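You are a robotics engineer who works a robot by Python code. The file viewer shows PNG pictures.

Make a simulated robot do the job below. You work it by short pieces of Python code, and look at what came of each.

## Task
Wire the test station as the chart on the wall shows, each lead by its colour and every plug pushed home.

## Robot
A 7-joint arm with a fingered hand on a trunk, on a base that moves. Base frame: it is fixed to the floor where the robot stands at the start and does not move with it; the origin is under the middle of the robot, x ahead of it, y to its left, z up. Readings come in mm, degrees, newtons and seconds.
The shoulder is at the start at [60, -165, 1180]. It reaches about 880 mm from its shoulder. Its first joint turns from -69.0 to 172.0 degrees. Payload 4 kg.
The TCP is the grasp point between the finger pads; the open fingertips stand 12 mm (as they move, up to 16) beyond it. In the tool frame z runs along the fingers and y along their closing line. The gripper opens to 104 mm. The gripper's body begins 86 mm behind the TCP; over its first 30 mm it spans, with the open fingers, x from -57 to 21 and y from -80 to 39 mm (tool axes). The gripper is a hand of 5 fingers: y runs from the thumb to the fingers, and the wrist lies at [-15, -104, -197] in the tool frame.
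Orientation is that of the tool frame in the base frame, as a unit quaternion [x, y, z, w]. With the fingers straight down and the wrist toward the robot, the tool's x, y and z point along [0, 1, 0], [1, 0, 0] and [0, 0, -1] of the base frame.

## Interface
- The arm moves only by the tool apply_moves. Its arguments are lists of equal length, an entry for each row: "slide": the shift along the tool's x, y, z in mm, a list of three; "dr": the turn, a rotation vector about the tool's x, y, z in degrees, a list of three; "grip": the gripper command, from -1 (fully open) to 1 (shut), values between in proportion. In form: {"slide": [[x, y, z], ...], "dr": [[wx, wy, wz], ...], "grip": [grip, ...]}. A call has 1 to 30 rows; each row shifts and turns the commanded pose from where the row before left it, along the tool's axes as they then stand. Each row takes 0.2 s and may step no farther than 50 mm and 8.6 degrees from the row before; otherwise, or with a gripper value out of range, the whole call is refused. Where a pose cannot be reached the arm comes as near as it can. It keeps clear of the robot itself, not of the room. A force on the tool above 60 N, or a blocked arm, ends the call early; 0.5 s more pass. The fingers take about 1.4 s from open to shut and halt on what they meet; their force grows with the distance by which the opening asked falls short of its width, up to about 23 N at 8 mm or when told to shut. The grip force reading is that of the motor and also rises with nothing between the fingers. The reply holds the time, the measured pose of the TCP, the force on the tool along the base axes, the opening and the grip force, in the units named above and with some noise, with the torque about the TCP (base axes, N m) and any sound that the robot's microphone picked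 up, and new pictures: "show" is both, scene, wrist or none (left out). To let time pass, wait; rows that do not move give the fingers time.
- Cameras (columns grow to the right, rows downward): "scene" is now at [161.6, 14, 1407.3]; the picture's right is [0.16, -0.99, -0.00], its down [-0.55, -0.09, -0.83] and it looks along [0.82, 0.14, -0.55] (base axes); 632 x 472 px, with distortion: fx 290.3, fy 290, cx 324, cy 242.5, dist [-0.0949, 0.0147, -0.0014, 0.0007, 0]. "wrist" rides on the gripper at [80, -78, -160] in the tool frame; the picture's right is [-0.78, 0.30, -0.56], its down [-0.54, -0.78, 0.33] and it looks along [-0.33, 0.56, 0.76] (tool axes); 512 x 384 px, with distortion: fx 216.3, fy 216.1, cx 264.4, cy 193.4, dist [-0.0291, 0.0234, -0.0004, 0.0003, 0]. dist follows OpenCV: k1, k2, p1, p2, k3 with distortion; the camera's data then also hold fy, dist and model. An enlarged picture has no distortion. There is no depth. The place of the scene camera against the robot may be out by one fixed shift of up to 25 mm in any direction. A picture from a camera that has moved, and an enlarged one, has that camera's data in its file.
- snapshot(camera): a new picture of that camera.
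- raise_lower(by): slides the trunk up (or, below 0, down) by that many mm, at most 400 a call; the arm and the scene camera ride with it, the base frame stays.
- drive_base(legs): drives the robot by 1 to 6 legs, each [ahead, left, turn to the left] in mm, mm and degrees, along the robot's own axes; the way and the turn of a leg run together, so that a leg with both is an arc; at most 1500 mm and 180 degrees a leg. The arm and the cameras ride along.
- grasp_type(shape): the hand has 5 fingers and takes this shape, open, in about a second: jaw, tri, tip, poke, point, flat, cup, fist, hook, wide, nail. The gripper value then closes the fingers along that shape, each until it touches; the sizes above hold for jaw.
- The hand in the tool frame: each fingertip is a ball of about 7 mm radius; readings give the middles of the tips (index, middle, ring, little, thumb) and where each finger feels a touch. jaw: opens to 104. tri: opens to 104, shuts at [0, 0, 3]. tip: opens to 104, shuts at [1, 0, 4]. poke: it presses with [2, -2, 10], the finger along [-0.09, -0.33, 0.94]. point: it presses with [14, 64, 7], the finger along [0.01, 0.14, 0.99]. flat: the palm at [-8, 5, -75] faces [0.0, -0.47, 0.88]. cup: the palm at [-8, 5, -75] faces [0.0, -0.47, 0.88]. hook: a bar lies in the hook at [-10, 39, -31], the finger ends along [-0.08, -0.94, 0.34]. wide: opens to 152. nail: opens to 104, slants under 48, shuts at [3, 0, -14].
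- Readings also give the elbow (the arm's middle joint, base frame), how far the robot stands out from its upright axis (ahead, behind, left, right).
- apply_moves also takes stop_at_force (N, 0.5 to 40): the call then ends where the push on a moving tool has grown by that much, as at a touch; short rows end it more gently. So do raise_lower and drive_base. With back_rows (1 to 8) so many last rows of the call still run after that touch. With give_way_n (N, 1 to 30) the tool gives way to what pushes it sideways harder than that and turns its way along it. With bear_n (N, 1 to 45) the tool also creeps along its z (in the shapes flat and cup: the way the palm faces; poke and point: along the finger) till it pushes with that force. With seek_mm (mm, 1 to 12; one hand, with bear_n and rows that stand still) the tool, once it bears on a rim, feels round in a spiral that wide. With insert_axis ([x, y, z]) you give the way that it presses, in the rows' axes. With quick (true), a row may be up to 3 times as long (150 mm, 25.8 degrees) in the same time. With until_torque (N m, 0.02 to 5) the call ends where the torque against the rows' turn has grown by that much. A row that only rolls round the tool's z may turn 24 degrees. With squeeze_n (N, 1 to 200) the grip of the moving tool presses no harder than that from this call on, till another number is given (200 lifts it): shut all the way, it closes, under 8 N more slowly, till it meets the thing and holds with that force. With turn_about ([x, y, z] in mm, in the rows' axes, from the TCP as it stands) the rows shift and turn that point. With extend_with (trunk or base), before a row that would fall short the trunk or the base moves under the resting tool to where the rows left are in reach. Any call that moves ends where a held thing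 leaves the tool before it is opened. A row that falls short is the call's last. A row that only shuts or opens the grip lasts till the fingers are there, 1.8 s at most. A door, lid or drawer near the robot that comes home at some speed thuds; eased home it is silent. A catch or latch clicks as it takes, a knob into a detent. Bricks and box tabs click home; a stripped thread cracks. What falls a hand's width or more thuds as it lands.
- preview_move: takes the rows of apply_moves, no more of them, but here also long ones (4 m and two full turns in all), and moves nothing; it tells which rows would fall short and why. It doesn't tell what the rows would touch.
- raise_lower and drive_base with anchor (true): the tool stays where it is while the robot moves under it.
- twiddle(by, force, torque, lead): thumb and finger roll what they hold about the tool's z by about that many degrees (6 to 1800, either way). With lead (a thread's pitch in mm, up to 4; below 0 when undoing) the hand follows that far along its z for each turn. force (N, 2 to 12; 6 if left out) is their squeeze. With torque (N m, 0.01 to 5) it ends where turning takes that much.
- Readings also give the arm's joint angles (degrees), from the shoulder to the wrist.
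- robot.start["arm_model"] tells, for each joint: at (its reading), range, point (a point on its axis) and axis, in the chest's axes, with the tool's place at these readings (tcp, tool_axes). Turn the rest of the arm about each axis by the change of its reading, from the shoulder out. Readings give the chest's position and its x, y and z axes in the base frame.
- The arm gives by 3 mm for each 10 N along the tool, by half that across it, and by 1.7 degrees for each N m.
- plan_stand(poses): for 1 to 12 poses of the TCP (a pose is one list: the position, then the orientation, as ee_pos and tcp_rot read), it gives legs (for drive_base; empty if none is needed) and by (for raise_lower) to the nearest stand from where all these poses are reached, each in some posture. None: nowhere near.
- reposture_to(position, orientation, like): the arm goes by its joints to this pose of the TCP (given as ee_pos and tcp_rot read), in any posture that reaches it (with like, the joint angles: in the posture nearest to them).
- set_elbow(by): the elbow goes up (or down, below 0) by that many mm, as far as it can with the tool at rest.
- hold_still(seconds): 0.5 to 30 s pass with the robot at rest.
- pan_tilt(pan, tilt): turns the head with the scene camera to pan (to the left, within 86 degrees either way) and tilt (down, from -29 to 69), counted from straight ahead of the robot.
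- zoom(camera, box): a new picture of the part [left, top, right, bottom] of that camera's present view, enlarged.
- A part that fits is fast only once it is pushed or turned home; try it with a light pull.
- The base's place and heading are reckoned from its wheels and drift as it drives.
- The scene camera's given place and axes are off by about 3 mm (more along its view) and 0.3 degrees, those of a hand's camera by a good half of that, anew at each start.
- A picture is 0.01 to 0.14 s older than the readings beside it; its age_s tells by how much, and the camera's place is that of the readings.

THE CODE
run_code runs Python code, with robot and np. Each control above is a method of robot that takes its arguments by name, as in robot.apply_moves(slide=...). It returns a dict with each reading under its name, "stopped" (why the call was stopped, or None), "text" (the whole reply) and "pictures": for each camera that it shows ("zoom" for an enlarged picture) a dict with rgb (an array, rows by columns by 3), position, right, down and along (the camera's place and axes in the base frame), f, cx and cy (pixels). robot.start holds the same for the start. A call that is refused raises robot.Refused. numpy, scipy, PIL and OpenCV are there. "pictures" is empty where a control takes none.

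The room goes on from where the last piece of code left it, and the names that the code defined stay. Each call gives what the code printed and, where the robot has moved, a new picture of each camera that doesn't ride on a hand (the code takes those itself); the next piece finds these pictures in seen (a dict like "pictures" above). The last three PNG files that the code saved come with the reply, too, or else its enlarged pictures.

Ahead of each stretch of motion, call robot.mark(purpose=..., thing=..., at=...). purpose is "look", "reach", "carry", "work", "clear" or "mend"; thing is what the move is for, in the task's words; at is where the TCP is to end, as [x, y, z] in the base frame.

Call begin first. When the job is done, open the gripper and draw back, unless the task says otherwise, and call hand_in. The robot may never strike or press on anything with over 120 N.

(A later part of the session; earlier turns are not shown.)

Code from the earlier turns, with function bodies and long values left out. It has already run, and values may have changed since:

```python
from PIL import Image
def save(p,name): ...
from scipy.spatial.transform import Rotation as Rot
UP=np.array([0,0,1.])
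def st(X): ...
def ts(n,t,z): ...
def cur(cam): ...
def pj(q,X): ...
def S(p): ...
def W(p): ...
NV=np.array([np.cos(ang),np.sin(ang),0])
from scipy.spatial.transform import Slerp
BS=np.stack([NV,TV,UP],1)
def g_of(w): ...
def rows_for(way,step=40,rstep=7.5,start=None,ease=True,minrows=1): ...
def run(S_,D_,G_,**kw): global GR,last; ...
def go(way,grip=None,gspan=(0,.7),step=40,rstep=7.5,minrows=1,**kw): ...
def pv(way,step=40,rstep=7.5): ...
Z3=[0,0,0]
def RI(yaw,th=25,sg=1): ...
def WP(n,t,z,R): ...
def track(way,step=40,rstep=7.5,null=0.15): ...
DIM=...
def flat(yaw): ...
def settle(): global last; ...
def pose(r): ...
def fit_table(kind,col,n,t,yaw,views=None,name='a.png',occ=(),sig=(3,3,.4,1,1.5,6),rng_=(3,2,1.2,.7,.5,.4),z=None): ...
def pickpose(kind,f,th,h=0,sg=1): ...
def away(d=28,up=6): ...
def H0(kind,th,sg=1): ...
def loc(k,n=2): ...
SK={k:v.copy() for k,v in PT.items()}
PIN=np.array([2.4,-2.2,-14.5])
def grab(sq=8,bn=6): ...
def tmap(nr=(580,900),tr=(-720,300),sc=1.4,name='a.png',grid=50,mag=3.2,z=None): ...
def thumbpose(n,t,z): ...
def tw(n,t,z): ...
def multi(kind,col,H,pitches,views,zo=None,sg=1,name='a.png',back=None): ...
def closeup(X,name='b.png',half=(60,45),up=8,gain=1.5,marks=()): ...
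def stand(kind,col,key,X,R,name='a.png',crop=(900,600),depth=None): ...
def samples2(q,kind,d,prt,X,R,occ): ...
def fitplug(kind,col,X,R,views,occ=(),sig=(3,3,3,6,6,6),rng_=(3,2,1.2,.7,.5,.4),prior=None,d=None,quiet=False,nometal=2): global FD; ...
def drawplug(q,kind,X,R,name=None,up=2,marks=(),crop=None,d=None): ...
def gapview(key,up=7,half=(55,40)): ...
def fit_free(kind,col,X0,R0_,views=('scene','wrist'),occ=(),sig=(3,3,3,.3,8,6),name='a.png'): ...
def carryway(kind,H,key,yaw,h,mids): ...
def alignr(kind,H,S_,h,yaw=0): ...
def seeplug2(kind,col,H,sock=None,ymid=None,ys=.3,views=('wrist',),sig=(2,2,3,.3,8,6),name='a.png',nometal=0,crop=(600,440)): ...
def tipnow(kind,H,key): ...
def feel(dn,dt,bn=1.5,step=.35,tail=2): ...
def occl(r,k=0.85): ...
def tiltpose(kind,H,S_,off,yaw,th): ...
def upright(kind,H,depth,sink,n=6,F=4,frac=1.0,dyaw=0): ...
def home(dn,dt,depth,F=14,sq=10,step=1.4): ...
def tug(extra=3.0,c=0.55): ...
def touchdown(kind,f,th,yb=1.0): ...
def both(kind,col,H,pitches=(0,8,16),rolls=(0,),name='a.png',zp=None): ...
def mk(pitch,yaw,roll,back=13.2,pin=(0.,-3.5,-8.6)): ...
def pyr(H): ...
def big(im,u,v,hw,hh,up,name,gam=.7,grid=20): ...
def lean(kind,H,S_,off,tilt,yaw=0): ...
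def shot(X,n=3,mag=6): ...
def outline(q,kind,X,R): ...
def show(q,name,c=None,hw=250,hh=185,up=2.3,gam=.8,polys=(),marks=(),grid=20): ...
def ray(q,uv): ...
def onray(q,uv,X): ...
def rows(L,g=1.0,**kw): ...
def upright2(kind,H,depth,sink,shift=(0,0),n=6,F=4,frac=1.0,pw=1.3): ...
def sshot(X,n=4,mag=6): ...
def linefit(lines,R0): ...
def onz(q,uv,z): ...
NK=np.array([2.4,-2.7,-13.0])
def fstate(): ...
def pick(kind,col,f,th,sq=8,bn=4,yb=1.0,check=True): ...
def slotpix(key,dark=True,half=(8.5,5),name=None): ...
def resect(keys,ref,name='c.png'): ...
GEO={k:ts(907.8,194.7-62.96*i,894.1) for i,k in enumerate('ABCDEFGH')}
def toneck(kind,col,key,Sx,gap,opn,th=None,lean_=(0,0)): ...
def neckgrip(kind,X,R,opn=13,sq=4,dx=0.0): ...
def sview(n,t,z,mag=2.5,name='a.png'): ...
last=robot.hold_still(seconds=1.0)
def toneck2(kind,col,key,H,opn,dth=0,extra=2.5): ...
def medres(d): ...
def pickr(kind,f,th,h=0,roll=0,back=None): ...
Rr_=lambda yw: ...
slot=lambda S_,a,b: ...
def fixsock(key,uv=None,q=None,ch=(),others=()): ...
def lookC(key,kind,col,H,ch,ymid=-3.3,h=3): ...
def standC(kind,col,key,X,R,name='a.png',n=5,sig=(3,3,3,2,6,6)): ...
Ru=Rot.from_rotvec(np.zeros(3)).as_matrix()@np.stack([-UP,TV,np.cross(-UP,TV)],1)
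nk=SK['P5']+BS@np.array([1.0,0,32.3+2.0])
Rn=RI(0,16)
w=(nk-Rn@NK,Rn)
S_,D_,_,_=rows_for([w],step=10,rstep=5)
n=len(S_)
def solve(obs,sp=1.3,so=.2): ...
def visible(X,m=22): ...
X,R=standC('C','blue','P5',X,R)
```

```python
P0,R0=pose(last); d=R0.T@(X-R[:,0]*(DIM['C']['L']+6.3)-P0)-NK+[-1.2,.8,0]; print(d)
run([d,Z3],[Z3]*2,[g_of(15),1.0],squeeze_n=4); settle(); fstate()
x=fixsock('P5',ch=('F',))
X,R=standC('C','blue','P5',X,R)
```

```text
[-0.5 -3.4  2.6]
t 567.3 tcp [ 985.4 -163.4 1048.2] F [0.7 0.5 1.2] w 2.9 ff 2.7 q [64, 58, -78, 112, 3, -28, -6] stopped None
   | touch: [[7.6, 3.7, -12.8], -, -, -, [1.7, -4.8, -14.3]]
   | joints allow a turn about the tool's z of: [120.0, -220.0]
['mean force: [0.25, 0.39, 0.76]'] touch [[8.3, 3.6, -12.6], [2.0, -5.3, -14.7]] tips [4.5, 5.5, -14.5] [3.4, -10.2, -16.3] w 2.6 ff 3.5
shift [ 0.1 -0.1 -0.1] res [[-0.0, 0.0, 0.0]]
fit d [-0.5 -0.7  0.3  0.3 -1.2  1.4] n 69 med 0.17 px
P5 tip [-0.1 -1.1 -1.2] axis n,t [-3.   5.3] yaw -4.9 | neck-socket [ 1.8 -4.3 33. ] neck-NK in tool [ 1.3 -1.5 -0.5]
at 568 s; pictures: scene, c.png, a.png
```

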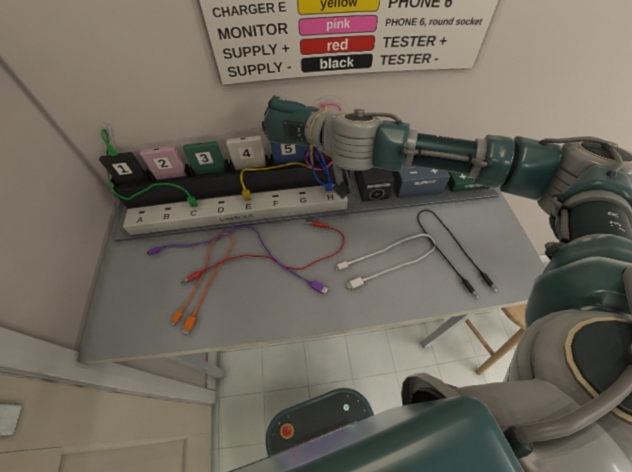

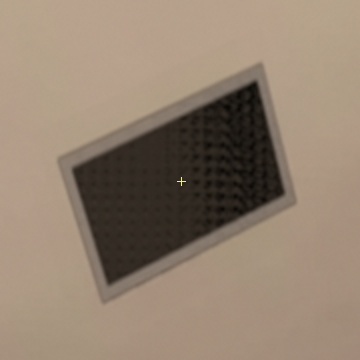

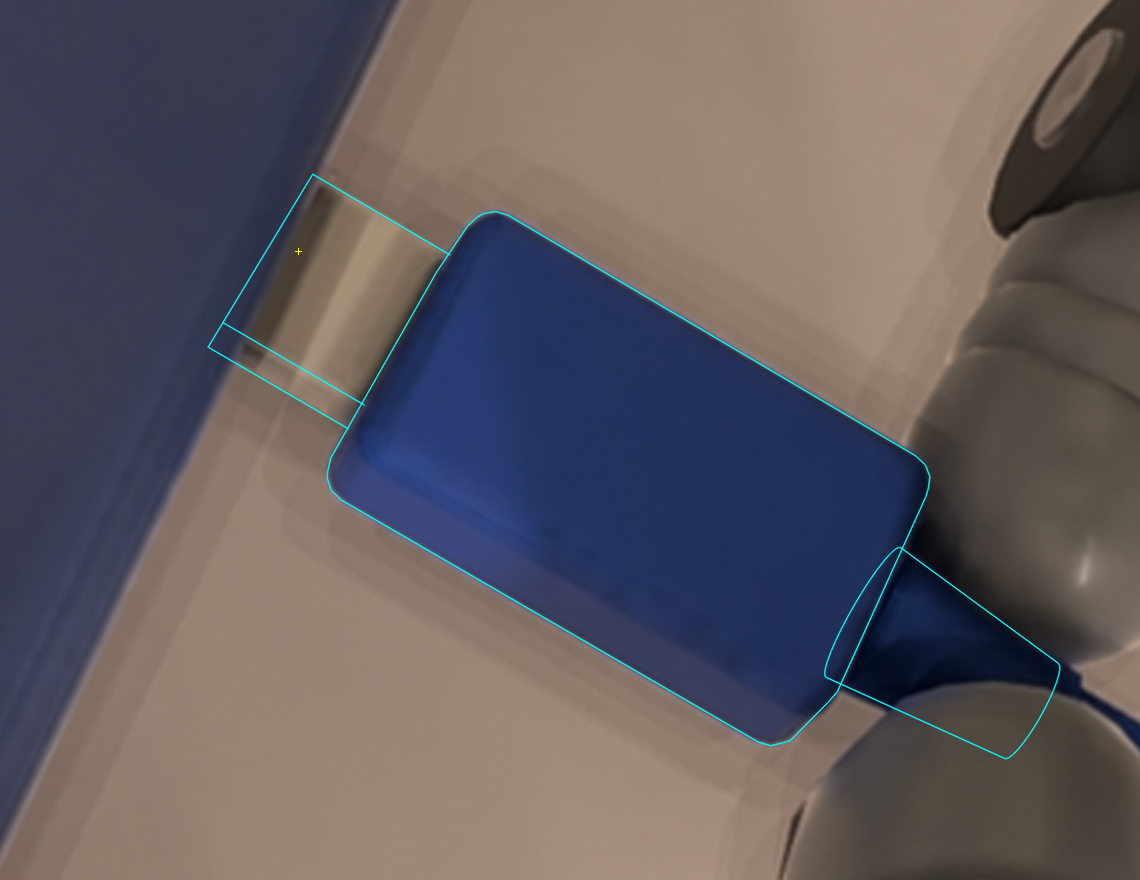

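```python
robot.mark(purpose='work',thing='press blue small plug home in phone 5',at=(pose(last)[0]-UP*10).tolist())
home(-1.6,3.0,16,F=14,sq=7); settle(); fstate()
x=fixsock('P5',ch=('F',))
X,R=standC('C','blue','P5',SK['P5']+UP*1.5,Ru)
```

```text
t 571.0 tcp [ 983.8 -158.7 1042.2] F [0.  0.8 4.3] w 0.1 ff 7.3 q [62, 57, -76, 112, 1, -28, -5] stopped stopped in row 13: the force on the tool changed by as much as was asked; the commanded pose now lies on the row's line, as far along as the tool got
   | touch: [[6.4, 2.1, -12.8], -, -, -, [1.9, -4.3, -13.4]]
   | joints allow a turn about the tool's z of: [120.0, -220.0]
   | heard: snap
   | stopped in row 13: the force on the tool changed by as much as was asked; the commanded pose now lies on the row's line, as far along as the tool got
['mean force: [-0.57, 0.21, 4.09]'] touch [[6.2, 2.5, -12.3], [1.7, -3.5, -14.3]] tips [4.3, 5.8, -14.0] [2.0, -9.8, -15.8] w 0.1 ff 6.6
shift [ 0.1 -0.4 -0.3] res [[-0.0, 0.01, 0.01]]
fit d [ 2.2 -0.4 -0.   1.9  5.5 -2.4] n 69 med 0.31 px
P5 tip [-0.6 -0.7 -7.1] axis n,t [-5.5 -2.3] yaw -1.8 | neck-socket [ 2.7  0.7 27.1] neck-NK in tool [-0.4 -0.7  1.3]
at 572 s; pictures: scene, c.png, a.png
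```

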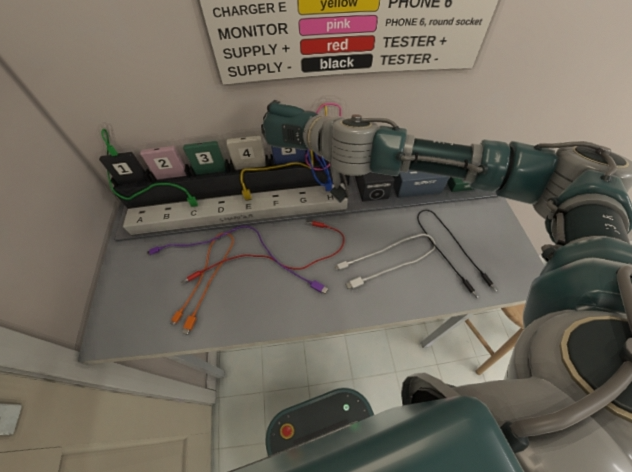

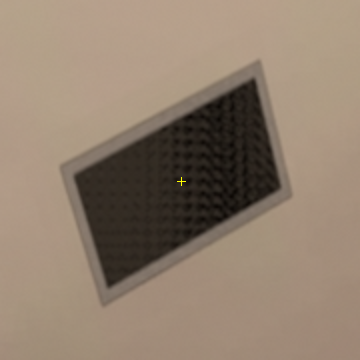

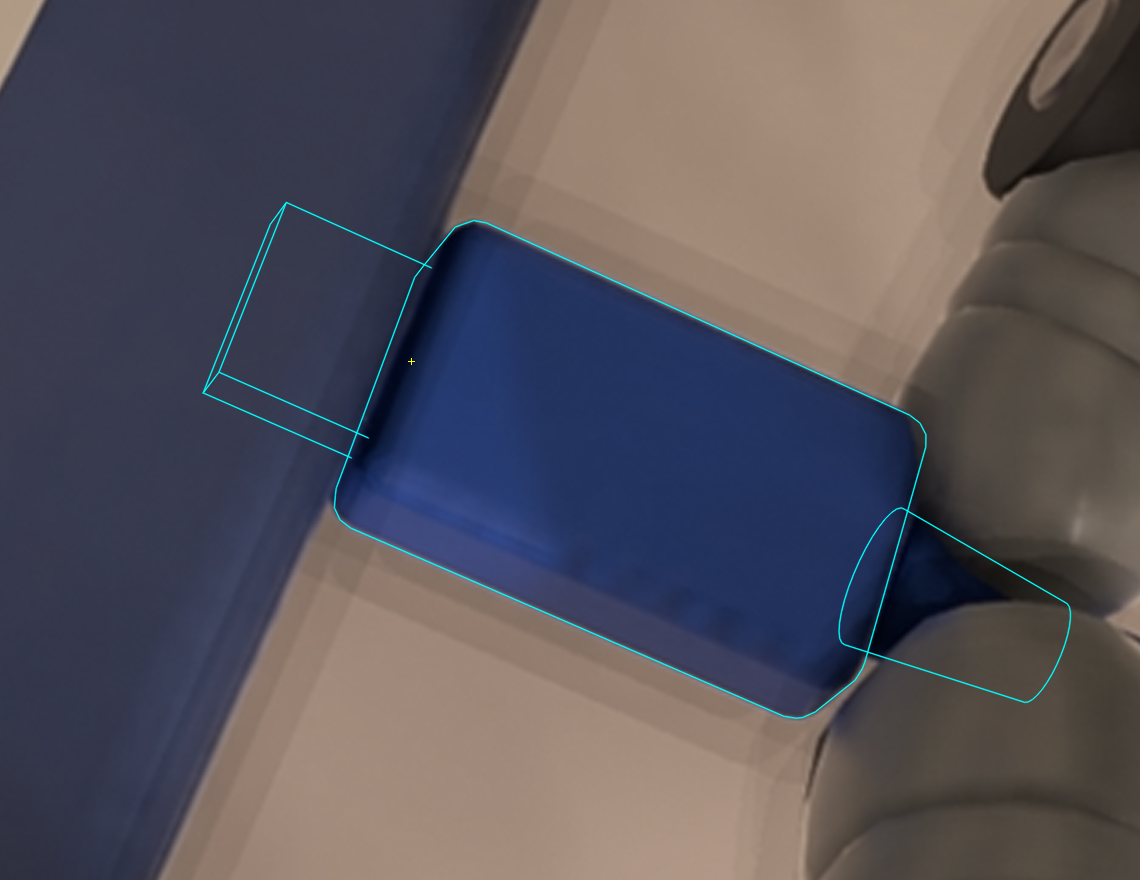

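```python
robot.mark(purpose='work',thing='light pull on blue plug in phone 5',at=(pose(last)[0]+UP*3).tolist())
rows([(0,0,1.1)]*4,stop_at_force=7.5,squeeze_n=7); fstate()
q=shot(SK['P5']+UP*8,n=3); show(q,'b.png',grid=0)
tmap(nr=(590,900),tr=(-300,200),sc=2.4,name='c.png',mag=4.5)
fA=fit_table('A','purple',686,-192,216,name='a.png')
```

```text
t 573.4 tcp [ 985.6 -161.2 1044.5] F [-0.2  0.6  0. ] w 0.1 ff 2.9 q [62, 57, -77, 112, 2, -29, -6] stopped None
   | touch: [[4.7, -0.1, -12.2], -, -, -, [3.2, -3.7, -12.0]]
   | joints allow a turn about the tool's z of: [120.0, -220.0]
[] touch [[4.7, -0.1, -12.2], [3.2, -3.7, -12.0]] tips [4.1, 4.8, -12.9] [2.4, -9.9, -14.7] w 0.1 ff 2.9
fit d [ 2.  -3.2 -0.   0.1  0.8 -4.4] n 92 med 0.52 px
purple A [ 682.5 -190.5  855.1] yaw 211.6 pitch -0.8 roll 0.1
at 573 s; pictures: scene, b.png, c.png, a.png
```

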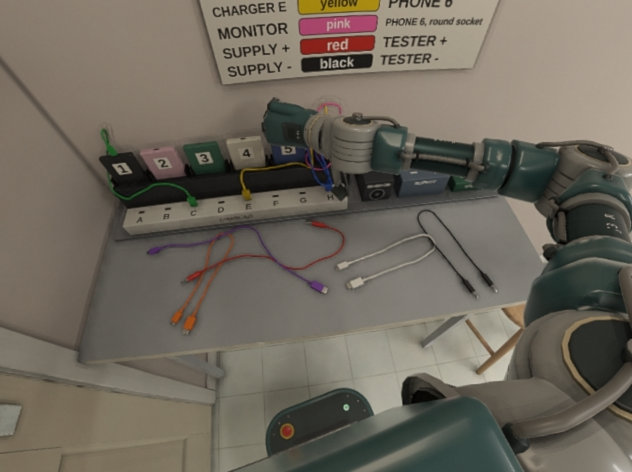

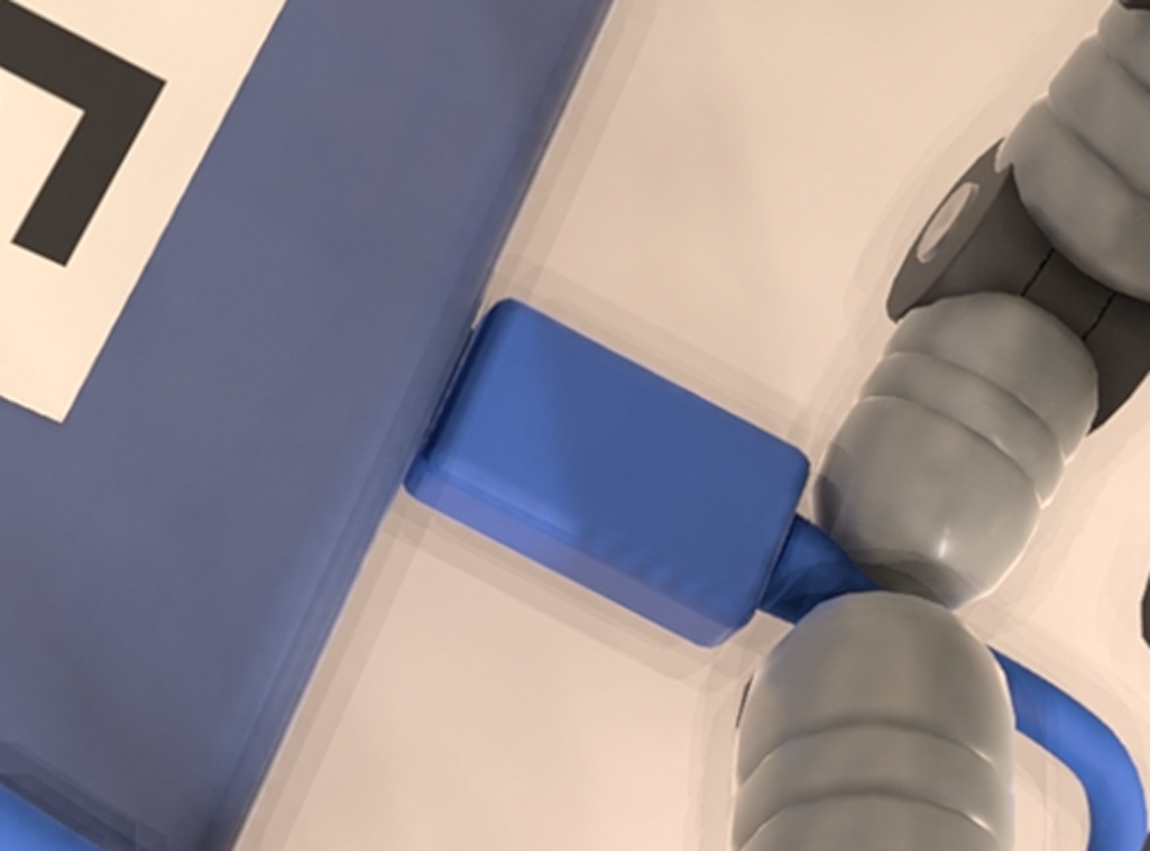

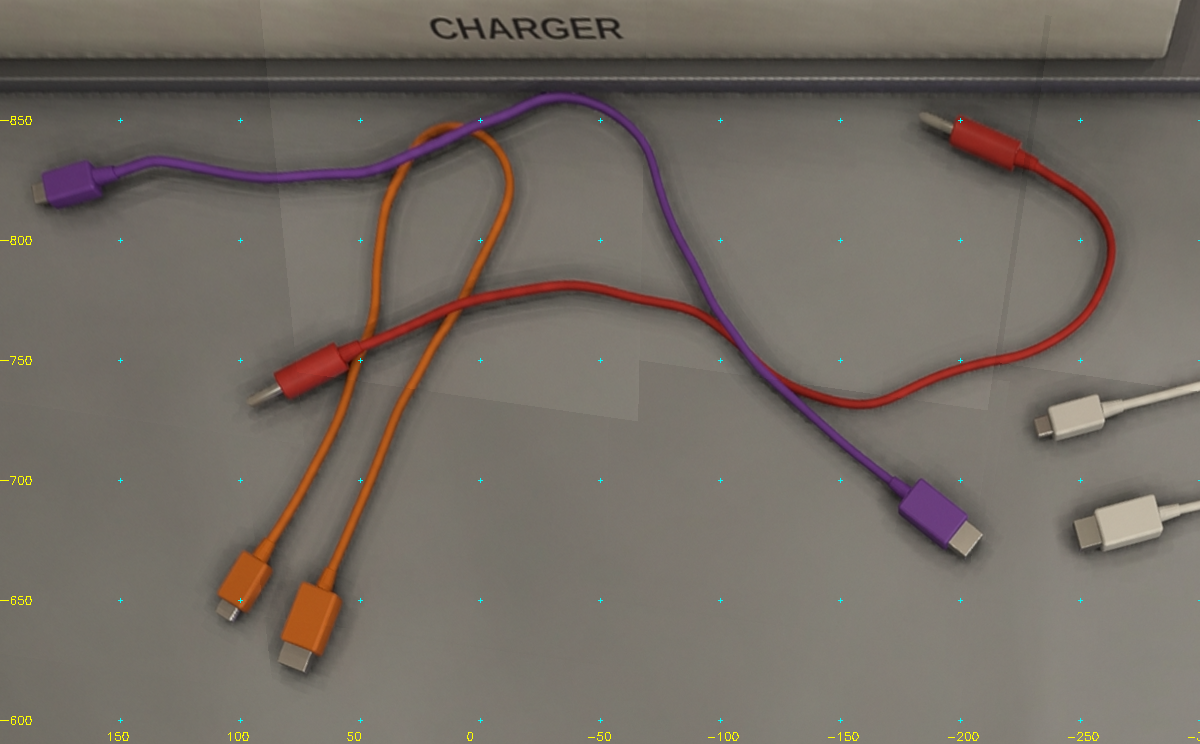

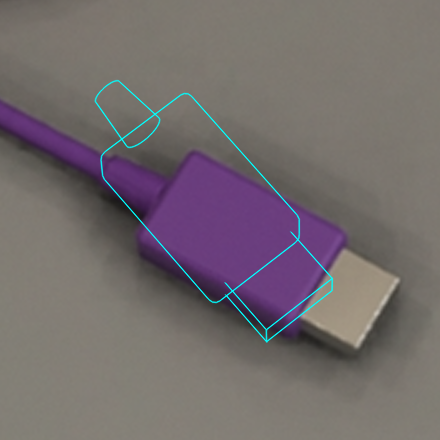

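```python
ims=[]
for k in 'CEH':
    qs=sshot(GEO[k]+UP*8,n=5); show(qs,'t.png',c=pj(qs,GEO[k]+UP*8),hw=48,hh=60,up=4,grid=0); ims.append(np.asarray(Image.open('t.png')))
Image.fromarray(np.hstack(ims)).save('a.png')
q=shot(GEO['E']+UP*8,n=5); show(q,'b.png',c=pj(q,GEO['E']+UP*8),hw=130,hh=100,up=4,grid=0)
fA=fit_table('A','purple',679,-198,230,name='c.png')
```

```text
fit d [ 1.6 -0.6 -0.1 -0.   1.5  1.8] n 176 med 0.23 px
purple A [ 677.5 -198.8  855. ] yaw 231.8 pitch -1.5 roll 0.0
at 573 s; pictures: a.png, b.png, c.png
```

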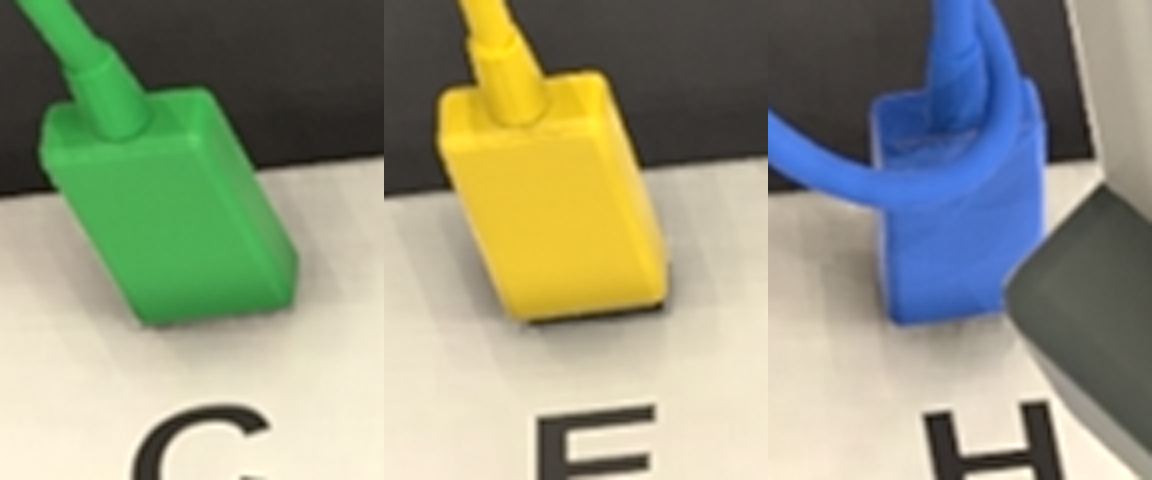

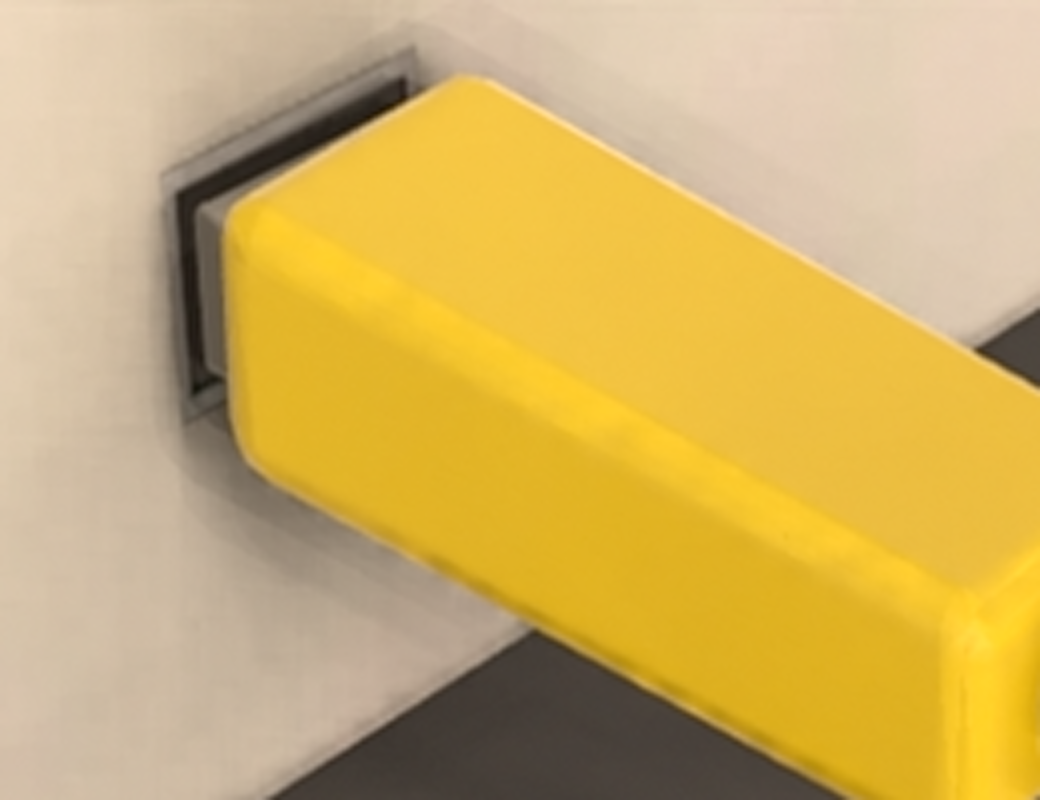

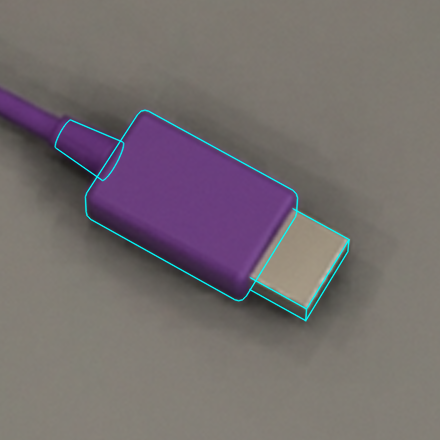

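```python
w1=away(34,4)
Rn=RI(0,22); nk=GEO['E']+UP*(2+25.6+6.3+2.6); wn=(nk-Rn@NK,Rn)
wa=(wn[0]-NV*22+UP*4,Rn)
way=[w1,(ts(905,-105,1000),RI(0,20)),wa]
track(way); pv(way+[wn])
robot.mark(purpose='clear',thing='blue plug in phone 5',at=w1[0].tolist())
run([Z3],[Z3],[g_of(20)])
q=shot(SK['P5']+UP*8,n=3); show(q,'b.png',grid=0)
robot.mark(purpose='reach',thing='neck of yellow plug in charger E',at=wn[0].tolist())
go(way,step=30); settle()
SK['E']=GEO['E'].copy(); print([(k,visible(GEO[k])) for k in 'BDFG'])
```

```text
0 [ 986. -161. 1044.] [ 62.  57. -76. 111.   2. -28.  -6.] e0 0 wr [ 800. -265. 1113.] el [ 648. -547. 1140.]
3 [ 908. -113. 1008.] [ 53.  52. -74. 121.  -4. -42.  -5.] e0 0 wr [ 727. -217. 1088.] el [ 647. -527. 1101.]
6 [899. -54. 932.] [ 45.  39. -74. 111. -13. -43.  -4.] e0 0 wr [ 722. -159. 1020.] el [ 650. -471. 1040.]
7 rows: every row is in reach
fingertips at the last pose, as now bent (base frame): [[884.0, 206.0, 930.0], [854.0, 188.0, 958.0], [854.0, 185.0, 975.0], [854.0, 184.0, 987.0], [887.0, 191.0, 932.0]]
t 575.3 tcp [ 985.  -161.8 1045.9] F [ 0.  -0.3 -0.5] w 20.0 ff 0.0 q [62, 57, -77, 112, 2, -29, -6] stopped None
   | mean force: [-0.29, 0.27, -0.5]
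   | joints allow a turn about the tool's z of: [120.0, -220.0]
t 577.3 tcp [897.1 -52.6 931.4] F [0.5 0.3 0.9] w 21.1 ff 0.1 q [48, 40, -78, 112, -15, -44, 1] stopped None
   | joints allow a turn about the tool's z of: [150.0, -210.0]
   rows 8 err [-1.7  1.8 -0.6] [ 0.1 -0.1  0.2]
[('B', np.True_), ('D', np.True_), ('F', np.True_), ('G', np.False_)]
at 578 s; pictures: scene, b.png
```

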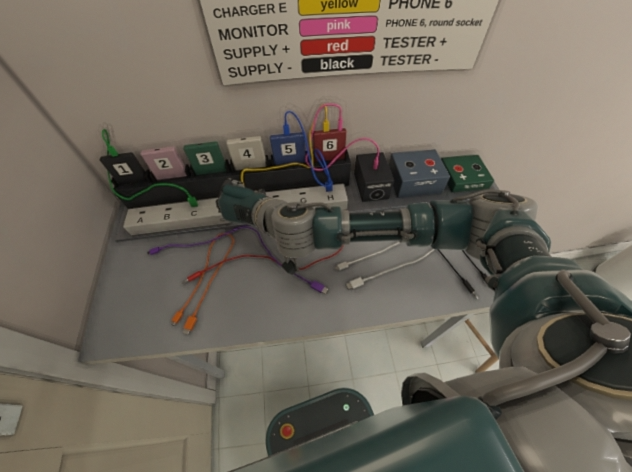

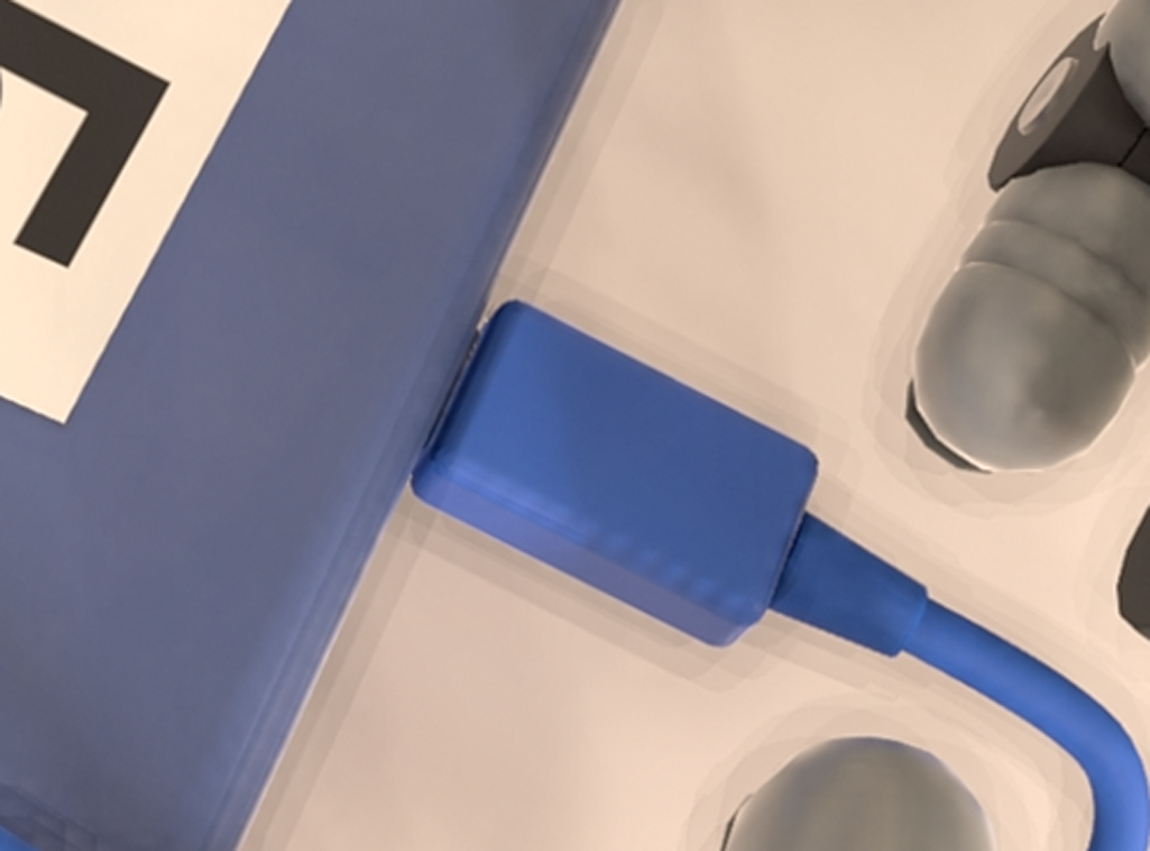

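```python
x=fixsock('E',ch=('F','D'))
X,R=standC('A','yellow','E',SK['E']+UP*2,Ru)
X,R=standC('A','yellow','E',X,R)
```

```text
shift [-0.7  0.2 -0.1] res [[-0.0, 0.02, -0.02], [0.02, -0.02, 0.03]]
fit d [ 0.6  0.4  0.  -0.   1.8 -2. ] n 112 med 0.24 px
E tip [-0.3  0.1 -7.5] axis n,t [-1.8 -2. ] yaw 0.1 | neck-socket [ 1.   1.5 33.3] neck-NK in tool [-2.6 -0.1 24.9]
fit d [-0.  -0.  -0.  -0.1  0.1 -0. ] n 112 med 0.25 px
E tip [-0.3  0.1 -7.5] axis n,t [-1.8 -2. ] yaw 0.1 | neck-socket [ 1.   1.5 33.3] neck-NK in tool [-2.6 -0.1 24.9]
at 578 s; pictures: c.png, a.png
```

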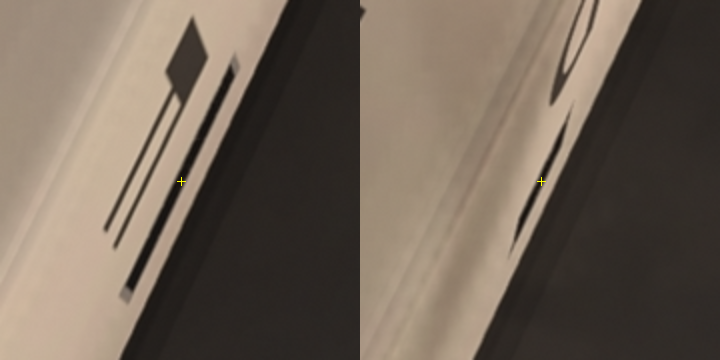

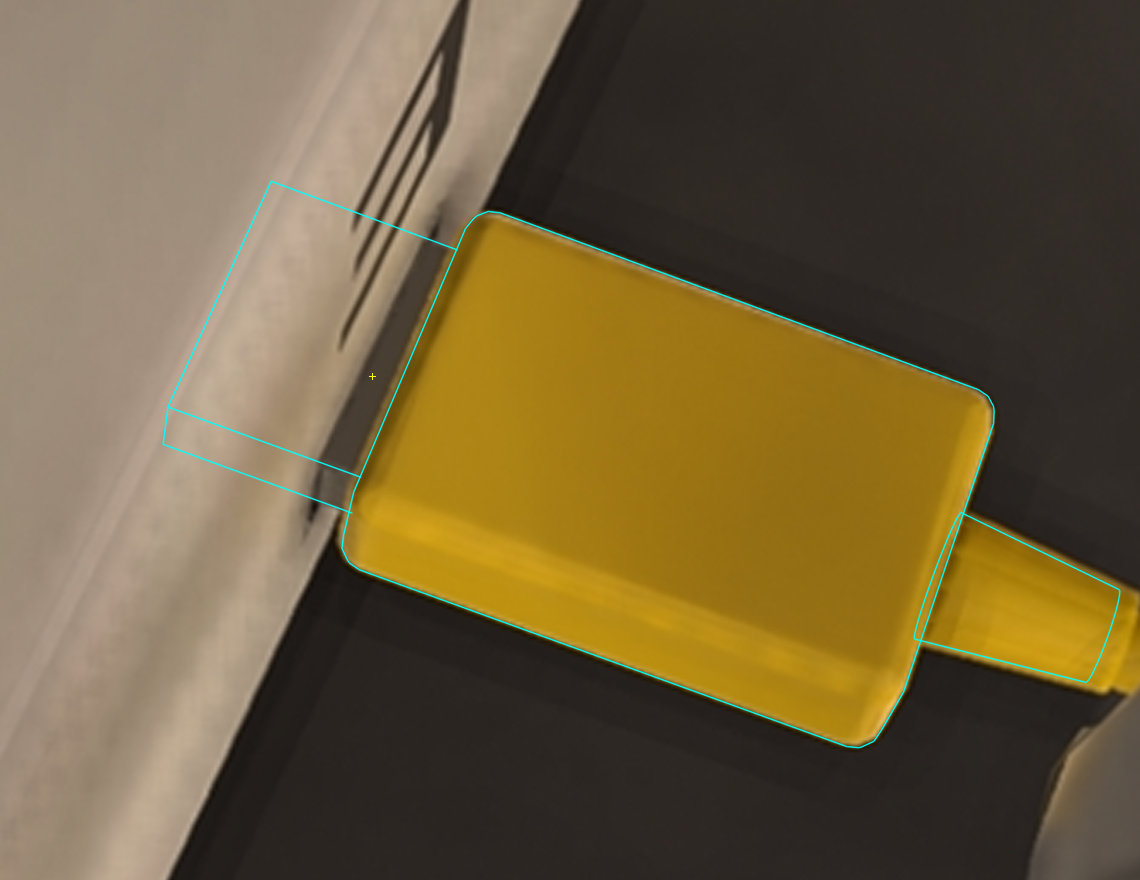

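```python
P0,R0=pose(last); d=R0.T@(X-R[:,0]*(DIM['A']['L']+6.3)-P0)-NK+[-2.6,0,0]; print(d)
run([d*.55,d*.45,Z3],[Z3]*3,[g_of(19),g_of(14),1.0],squeeze_n=4); settle(); fstate()
x=fixsock('E',ch=('F',))
X,R=standC('A','yellow','E',X,R)
```

```text
[-5.2 -0.1 24.9]
t 580.0 tcp [922.1 -52.7 927.8] F [-1.  -0.   0.4] w 1.6 ff 3.3 q [49, 39, -78, 107, -13, -40, 0] stopped None
   | touch: [[4.8, 0.7, -13.2], -, -, -, [2.8, -3.8, -14.0]]
   | joints allow a turn about the tool's z of: [140.0, -220.0]
['mean force: [0.03, 0.24, 0.95]'] touch [[5.1, 1.1, -12.3], [3.4, -4.6, -14.2]] tips [3.7, 5.7, -13.0] [1.9, -9.7, -15.3] w 1.3 ff 3.9
shift [ 0.1 -0.3  0.5] res [[-0.0, 0.01, -0.01]]
fit d [-0.9 -0.2  0.6 -1.2 -2.   1.6] n 96 med 0.33 px
E tip [-0.1  0.7 -7.3] axis n,t [ 0.1 -0.4] yaw 1.3 | neck-socket [-0.2  1.  33.5] neck-NK in tool [ 2.5 -1.1 -0.5]
at 580 s; pictures: scene, c.png, a.png
```

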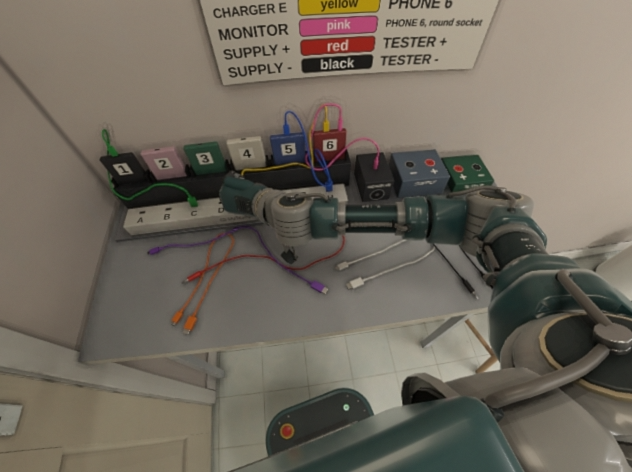

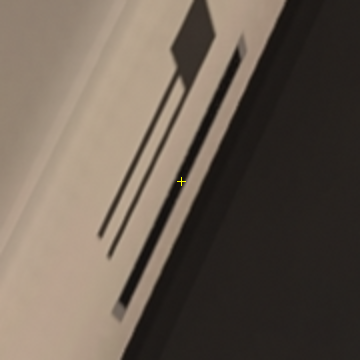

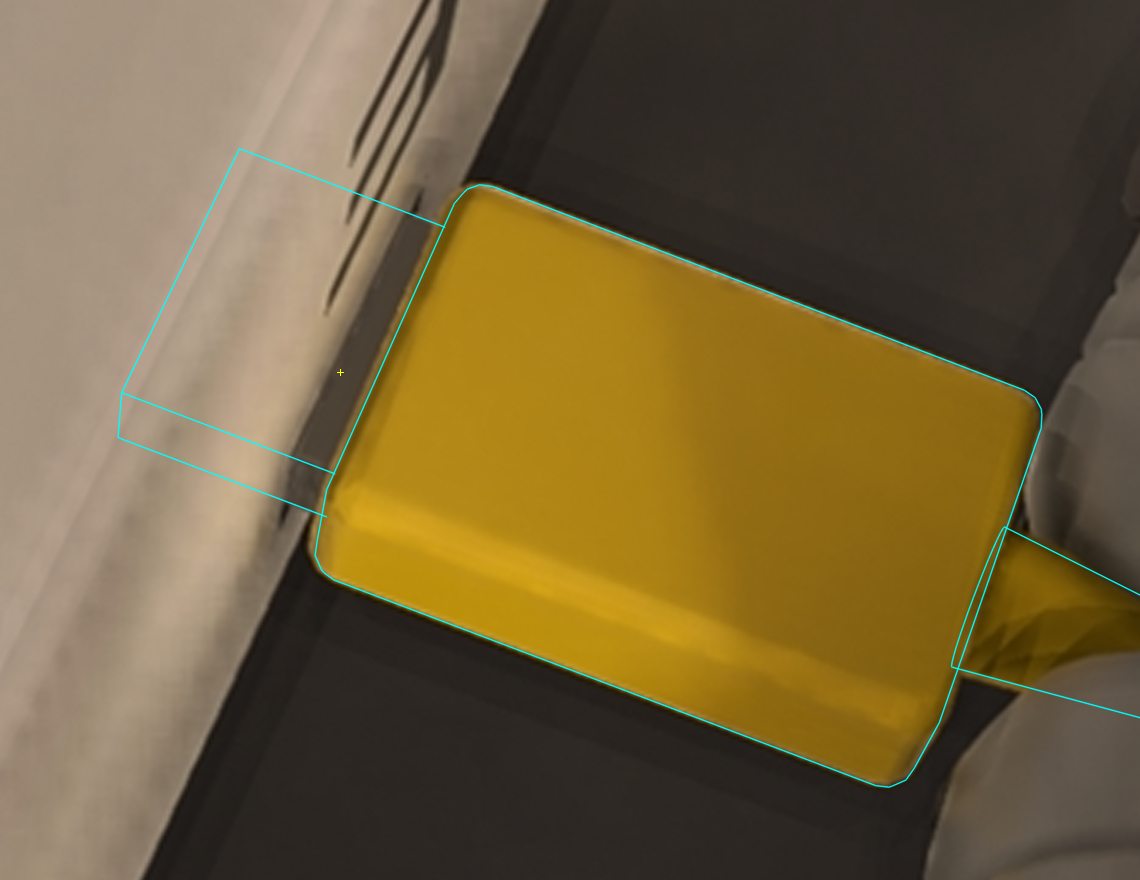

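```python
robot.mark(purpose='work',thing='press yellow big plug home in charger E',at=(pose(last)[0]-UP*6).tolist())
home(0,-.3,13,F=15,sq=7); settle(); fstate()
X,R=standC('A','yellow','E',SK['E']+UP*.6,R)
```

```text
t 583.3 tcp [923.5 -51.6 924.5] F [ 0.2 -0.7  3.8] w 0.2 ff 7.2 q [48, 39, -78, 106, -14, -39, 0] stopped stopped in row 11: the force on the tool changed by as much as was asked; the commanded pose now lies on the row's line, as far along as the tool got
   | touch: [[6.8, 2.5, -12.2], -, -, -, [2.0, -4.4, -14.1]]
   | joints allow a turn about the tool's z of: [140.0, -220.0]
   | stopped in row 11: the force on the tool changed by as much as was asked; the commanded pose now lies on the row's line, as far along as the tool got
['mean force: [-0.6, 0.69, 4.46]'] touch [[5.5, 2.1, -12.5], [1.9, -4.2, -14.1]] tips [5.2, 6.4, -13.9] [1.7, -9.4, -14.6] w 0.1 ff 7.1
fit d [ 2.3 -0.3 -0.2  1.5  8.  -2.8] n 83 med 0.28 px
E tip [ -1.4  -0.9 -10.5] axis n,t [-7.8 -3.2] yaw 0.0 | neck-socket [ 4.2  1.4 29.9] neck-NK in tool [ 0.8 -0.6  0.6]
at 584 s; pictures: scene, a.png
```

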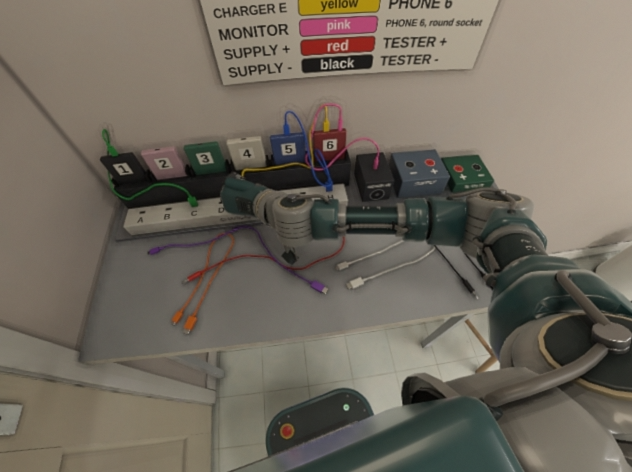

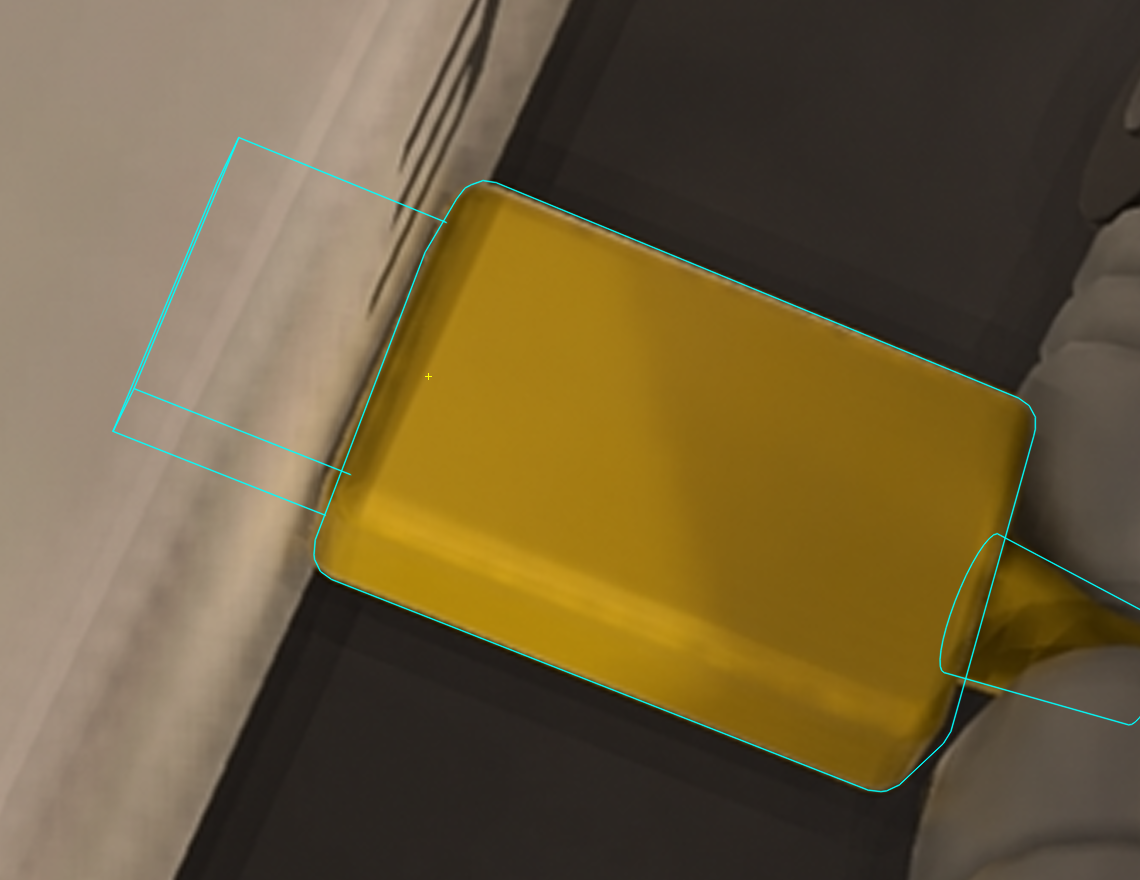

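```python
w1=away(30,6)
wh=pickpose('A',fA,23,14)
sl=Slerp([0,1],Rot.from_matrix([w1[1],wh[1]]))
way=[w1,WP(790,-115,935,sl(.45).as_matrix()),WP(705,-175,900,sl(.9).as_matrix()),wh]
track(way); pv(way+[pickpose('A',fA,23,0)])
```

```text
0 [925. -53. 923.] [ 48.  38. -77. 105. -14. -38.  -0.] e0 0 wr [ 748. -159. 1010.] el [ 659. -464. 1051.]
3 [857. -67. 928.] [ 54.  45. -81. 118.  10. -44. -12.] e0 0 wr [ 713. -178. 1059.] el [ 664. -493. 1088.]
6 [ 814. -100.  925.] [ 68.  50. -87. 119.  55. -45. -34.] e0 0 wr [ 741. -202. 1110.] el [ 677. -513. 1148.]
9 [ 766. -133.  917.] [ 71.  50. -86. 114.  87. -59. -55.] e0 0 wr [ 776. -206. 1128.] el [ 682. -511. 1158.]
12 [ 718. -166.  895.] [ 67.  46. -85. 105. 103. -76. -65.] e0 0 wr [ 806. -196. 1098.] el [ 689. -492. 1140.]
15 [ 684. -187.  858.] [ 63.  40. -87.  95. 110. -87. -71.] e0 0 wr [ 822. -180. 1034.] el [ 694. -464. 1112.]
15 rows: every row is in reach
fingertips at the last pose, as now bent (base frame): [[702.0, 13.0, 859.0], [721.0, 37.0, 896.0], [731.0, 53.0, 895.0], [737.0, 65.0, 896.0], [718.0, 10.0, 860.0]]
at 584 s; pictures: scene
```

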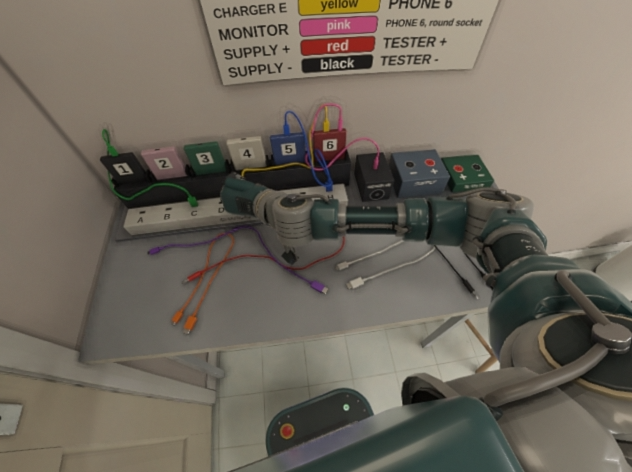

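```python
robot.mark(purpose='clear',thing='yellow plug in E',at=w1[0].tolist())
rows([(0,0,1.5)],g=g_of(20))
robot.mark(purpose='reach',thing='purple big plug',at=wh[0].tolist())
go(way,grip=g_of(25),gspan=(.3,.8),step=34); settle()
Xc,Rc_=fit_free('A','purple',ts(fA[0],fA[1],855.15),flat(fA[2]),views=('wrist',),occ=occl(last),sig=(3,3,.3,1,1,6),name='b.png')
P0,R0=pose(last); print('pin in plug frame',Rc_.T@(P0+R0@PIN-Xc)); save(cur('wrist'),'a.png')
```

```text
t 584.5 tcp [922.9 -53.7 923.7] F [-0.6 -0.5  0.1] w 15.5 ff 0.0 q [48, 39, -78, 107, -14, -40, 0] stopped None
   | joints allow a turn about the tool's z of: [140.0, -220.0]
t 588.0 tcp [ 681.8 -186.2  859.5] F [ 0.2 -0.5 -1. ] w 24.6 ff 0.1 q [74, 40, -102, 96, 118, -80, -73] stopped None
   | joints allow a turn about the tool's z of: [210.0, -120.0]
   rows 15 err [-2.   1.   1.2] [-0.1  0.4  0. ]
fit d [-1.   1.5 -0.1  0.6  0.5 -0.8] n 133 med 0.42 px
purple A [ 679.2 -199.   855. ] yaw 231.0 pitch -0.5 roll 0.6
pin in plug frame [-15.6  -3.6  18.8]
at 588 s; pictures: scene, b.png, a.png
```

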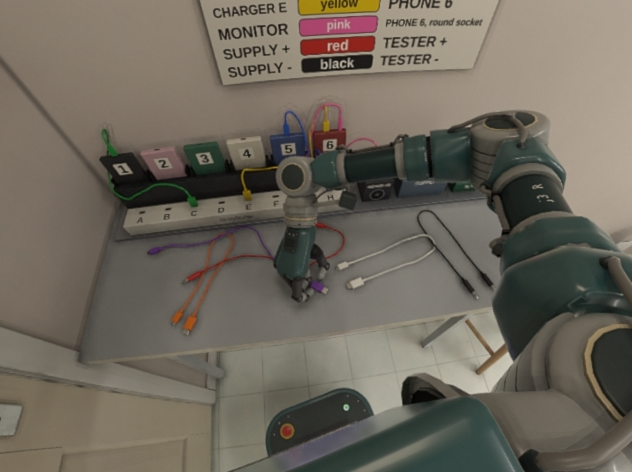

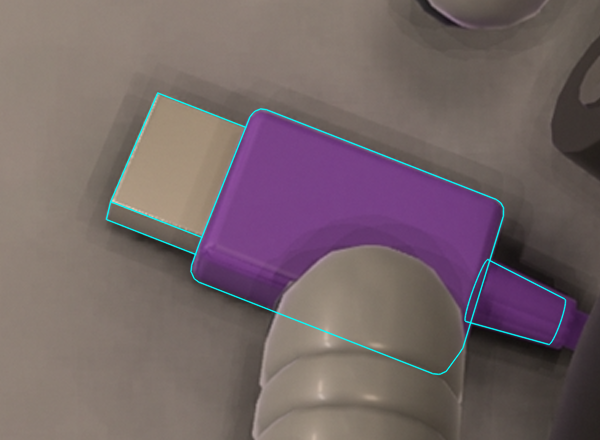

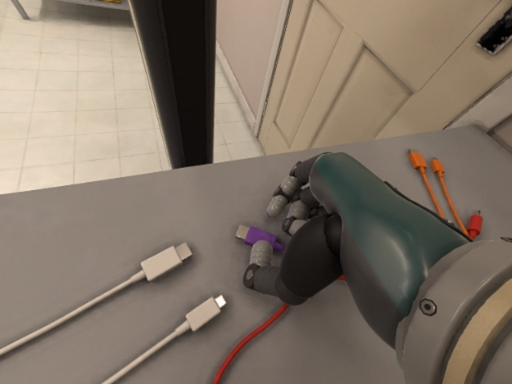

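```python
fA=(679.2,-199.0,231.3)
ok=pick('A','purple',fA,23,sq=8,bn=2.5)
robot.mark(purpose='carry',thing='purple big plug to charger F',at=(GEO['F']+UP*35).tolist())
rows([(0,0,4),(0,0,7),(1,1,9)]); settle(); fstate()
Ha=seeplug2('A','purple',H0('A',23),ys=0); print(pyr(Ha))
```

```text
t 589.2 tcp [ 685.6 -187.2  850.6] F [ 0.8  0.5 -0.2] w 24.6 ff 0.1 q [74, 40, -103, 95, 118, -78, -74] stopped None
   | joints allow a turn about the tool's z of: [210.0, -120.0]
   rows 1 err [ 0.7 -0.4  0.2] [ 0.1 -0.2 -0.2]
t 590.9 tcp [ 685.4 -188.2  844.8] F [-0.1  0.4  2.6] w 24.6 ff 0.0 q [73, 39, -103, 95, 117, -78, -74] stopped stopped in row 6: the force on the tool changed by as much as was asked; the commanded pose now lies on the row's line, as far along as the tool got
   | touch: [[-3.5, 16.7, -7.6], -, -, -, [-2.7, -22.6, -6.1]]
   | joints allow a turn about the tool's z of: [210.0, -120.0]
   | stopped in row 6: the force on the tool changed by as much as was asked; the commanded pose now lies on the row's line, as far along as the tool got
touch after descent [[-3.5, 16.7, -7.6], None, None, None, [-2.7, -22.6, -6.1]] pin z [ 689.3 -186.9  859.1]
t 591.8 tcp [ 685.7 -188.9  844.3] F [ 0.6 -0.5 -0.3] w 14.2 ff 5.5 q [73, 39, -103, 95, 117, -78, -74] stopped None
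   | mean force: [-0.06, -0.14, 1.86]
   | touch: [[2.7, 7.0, -12.9], -, -, -, [3.0, -10.0, -13.9]]
   | joints allow a turn about the tool's z of: [210.0, -120.0]
[[2.9, 12.6, -13.7], [-8.2, -3.0, -46.8], [-25.4, -7.1, -56.5], [-37.1, -8.5, -61.6], [2.6, -17.4, -14.8]]
['mean force: [0.12, 0.1, 0.48]'] touch [[0.9, 9.0, -11.0], [2.7, -9.3, -13.8]] tips [3.1, 11.9, -12.9] [3.1, -14.8, -16.5] w 12.3 ff 3.9
t 593.4 tcp [ 685.9 -186.9  862.7] F [0.  0.4 0.6] w 11.7 ff 3.6 q [75, 40, -102, 97, 118, -79, -73] stopped None
   | touch: [[2.5, 7.4, -13.8], -, -, -, [2.3, -8.4, -13.8]]
   | joints allow a turn about the tool's z of: [210.0, -120.0]
['mean force: [-0.08, -0.04, -0.19]'] touch [[2.3, 6.7, -12.3], [1.2, -9.7, -14.1]] tips [3.1, 11.9, -12.9] [3.1, -14.8, -15.2] w 11.7 ff 3.5
fit d [-1.  -0.7  0.1  0.2 -1.4 -0.4] n 123 med 0.39 px
in tool [15.2 -3.5 -5. ] at pinch [  1.8  -3.4 -11. ] axis [52.2 -0.4 23.7] tip in tool [23.3 -3.5 -1.3] | tip [ 675.7 -205.6  872.8] axis n,t deg [-35.6 -44.9] 
[24.4 -0.4  0.2]
at 594 s; pictures: scene, a.png
```

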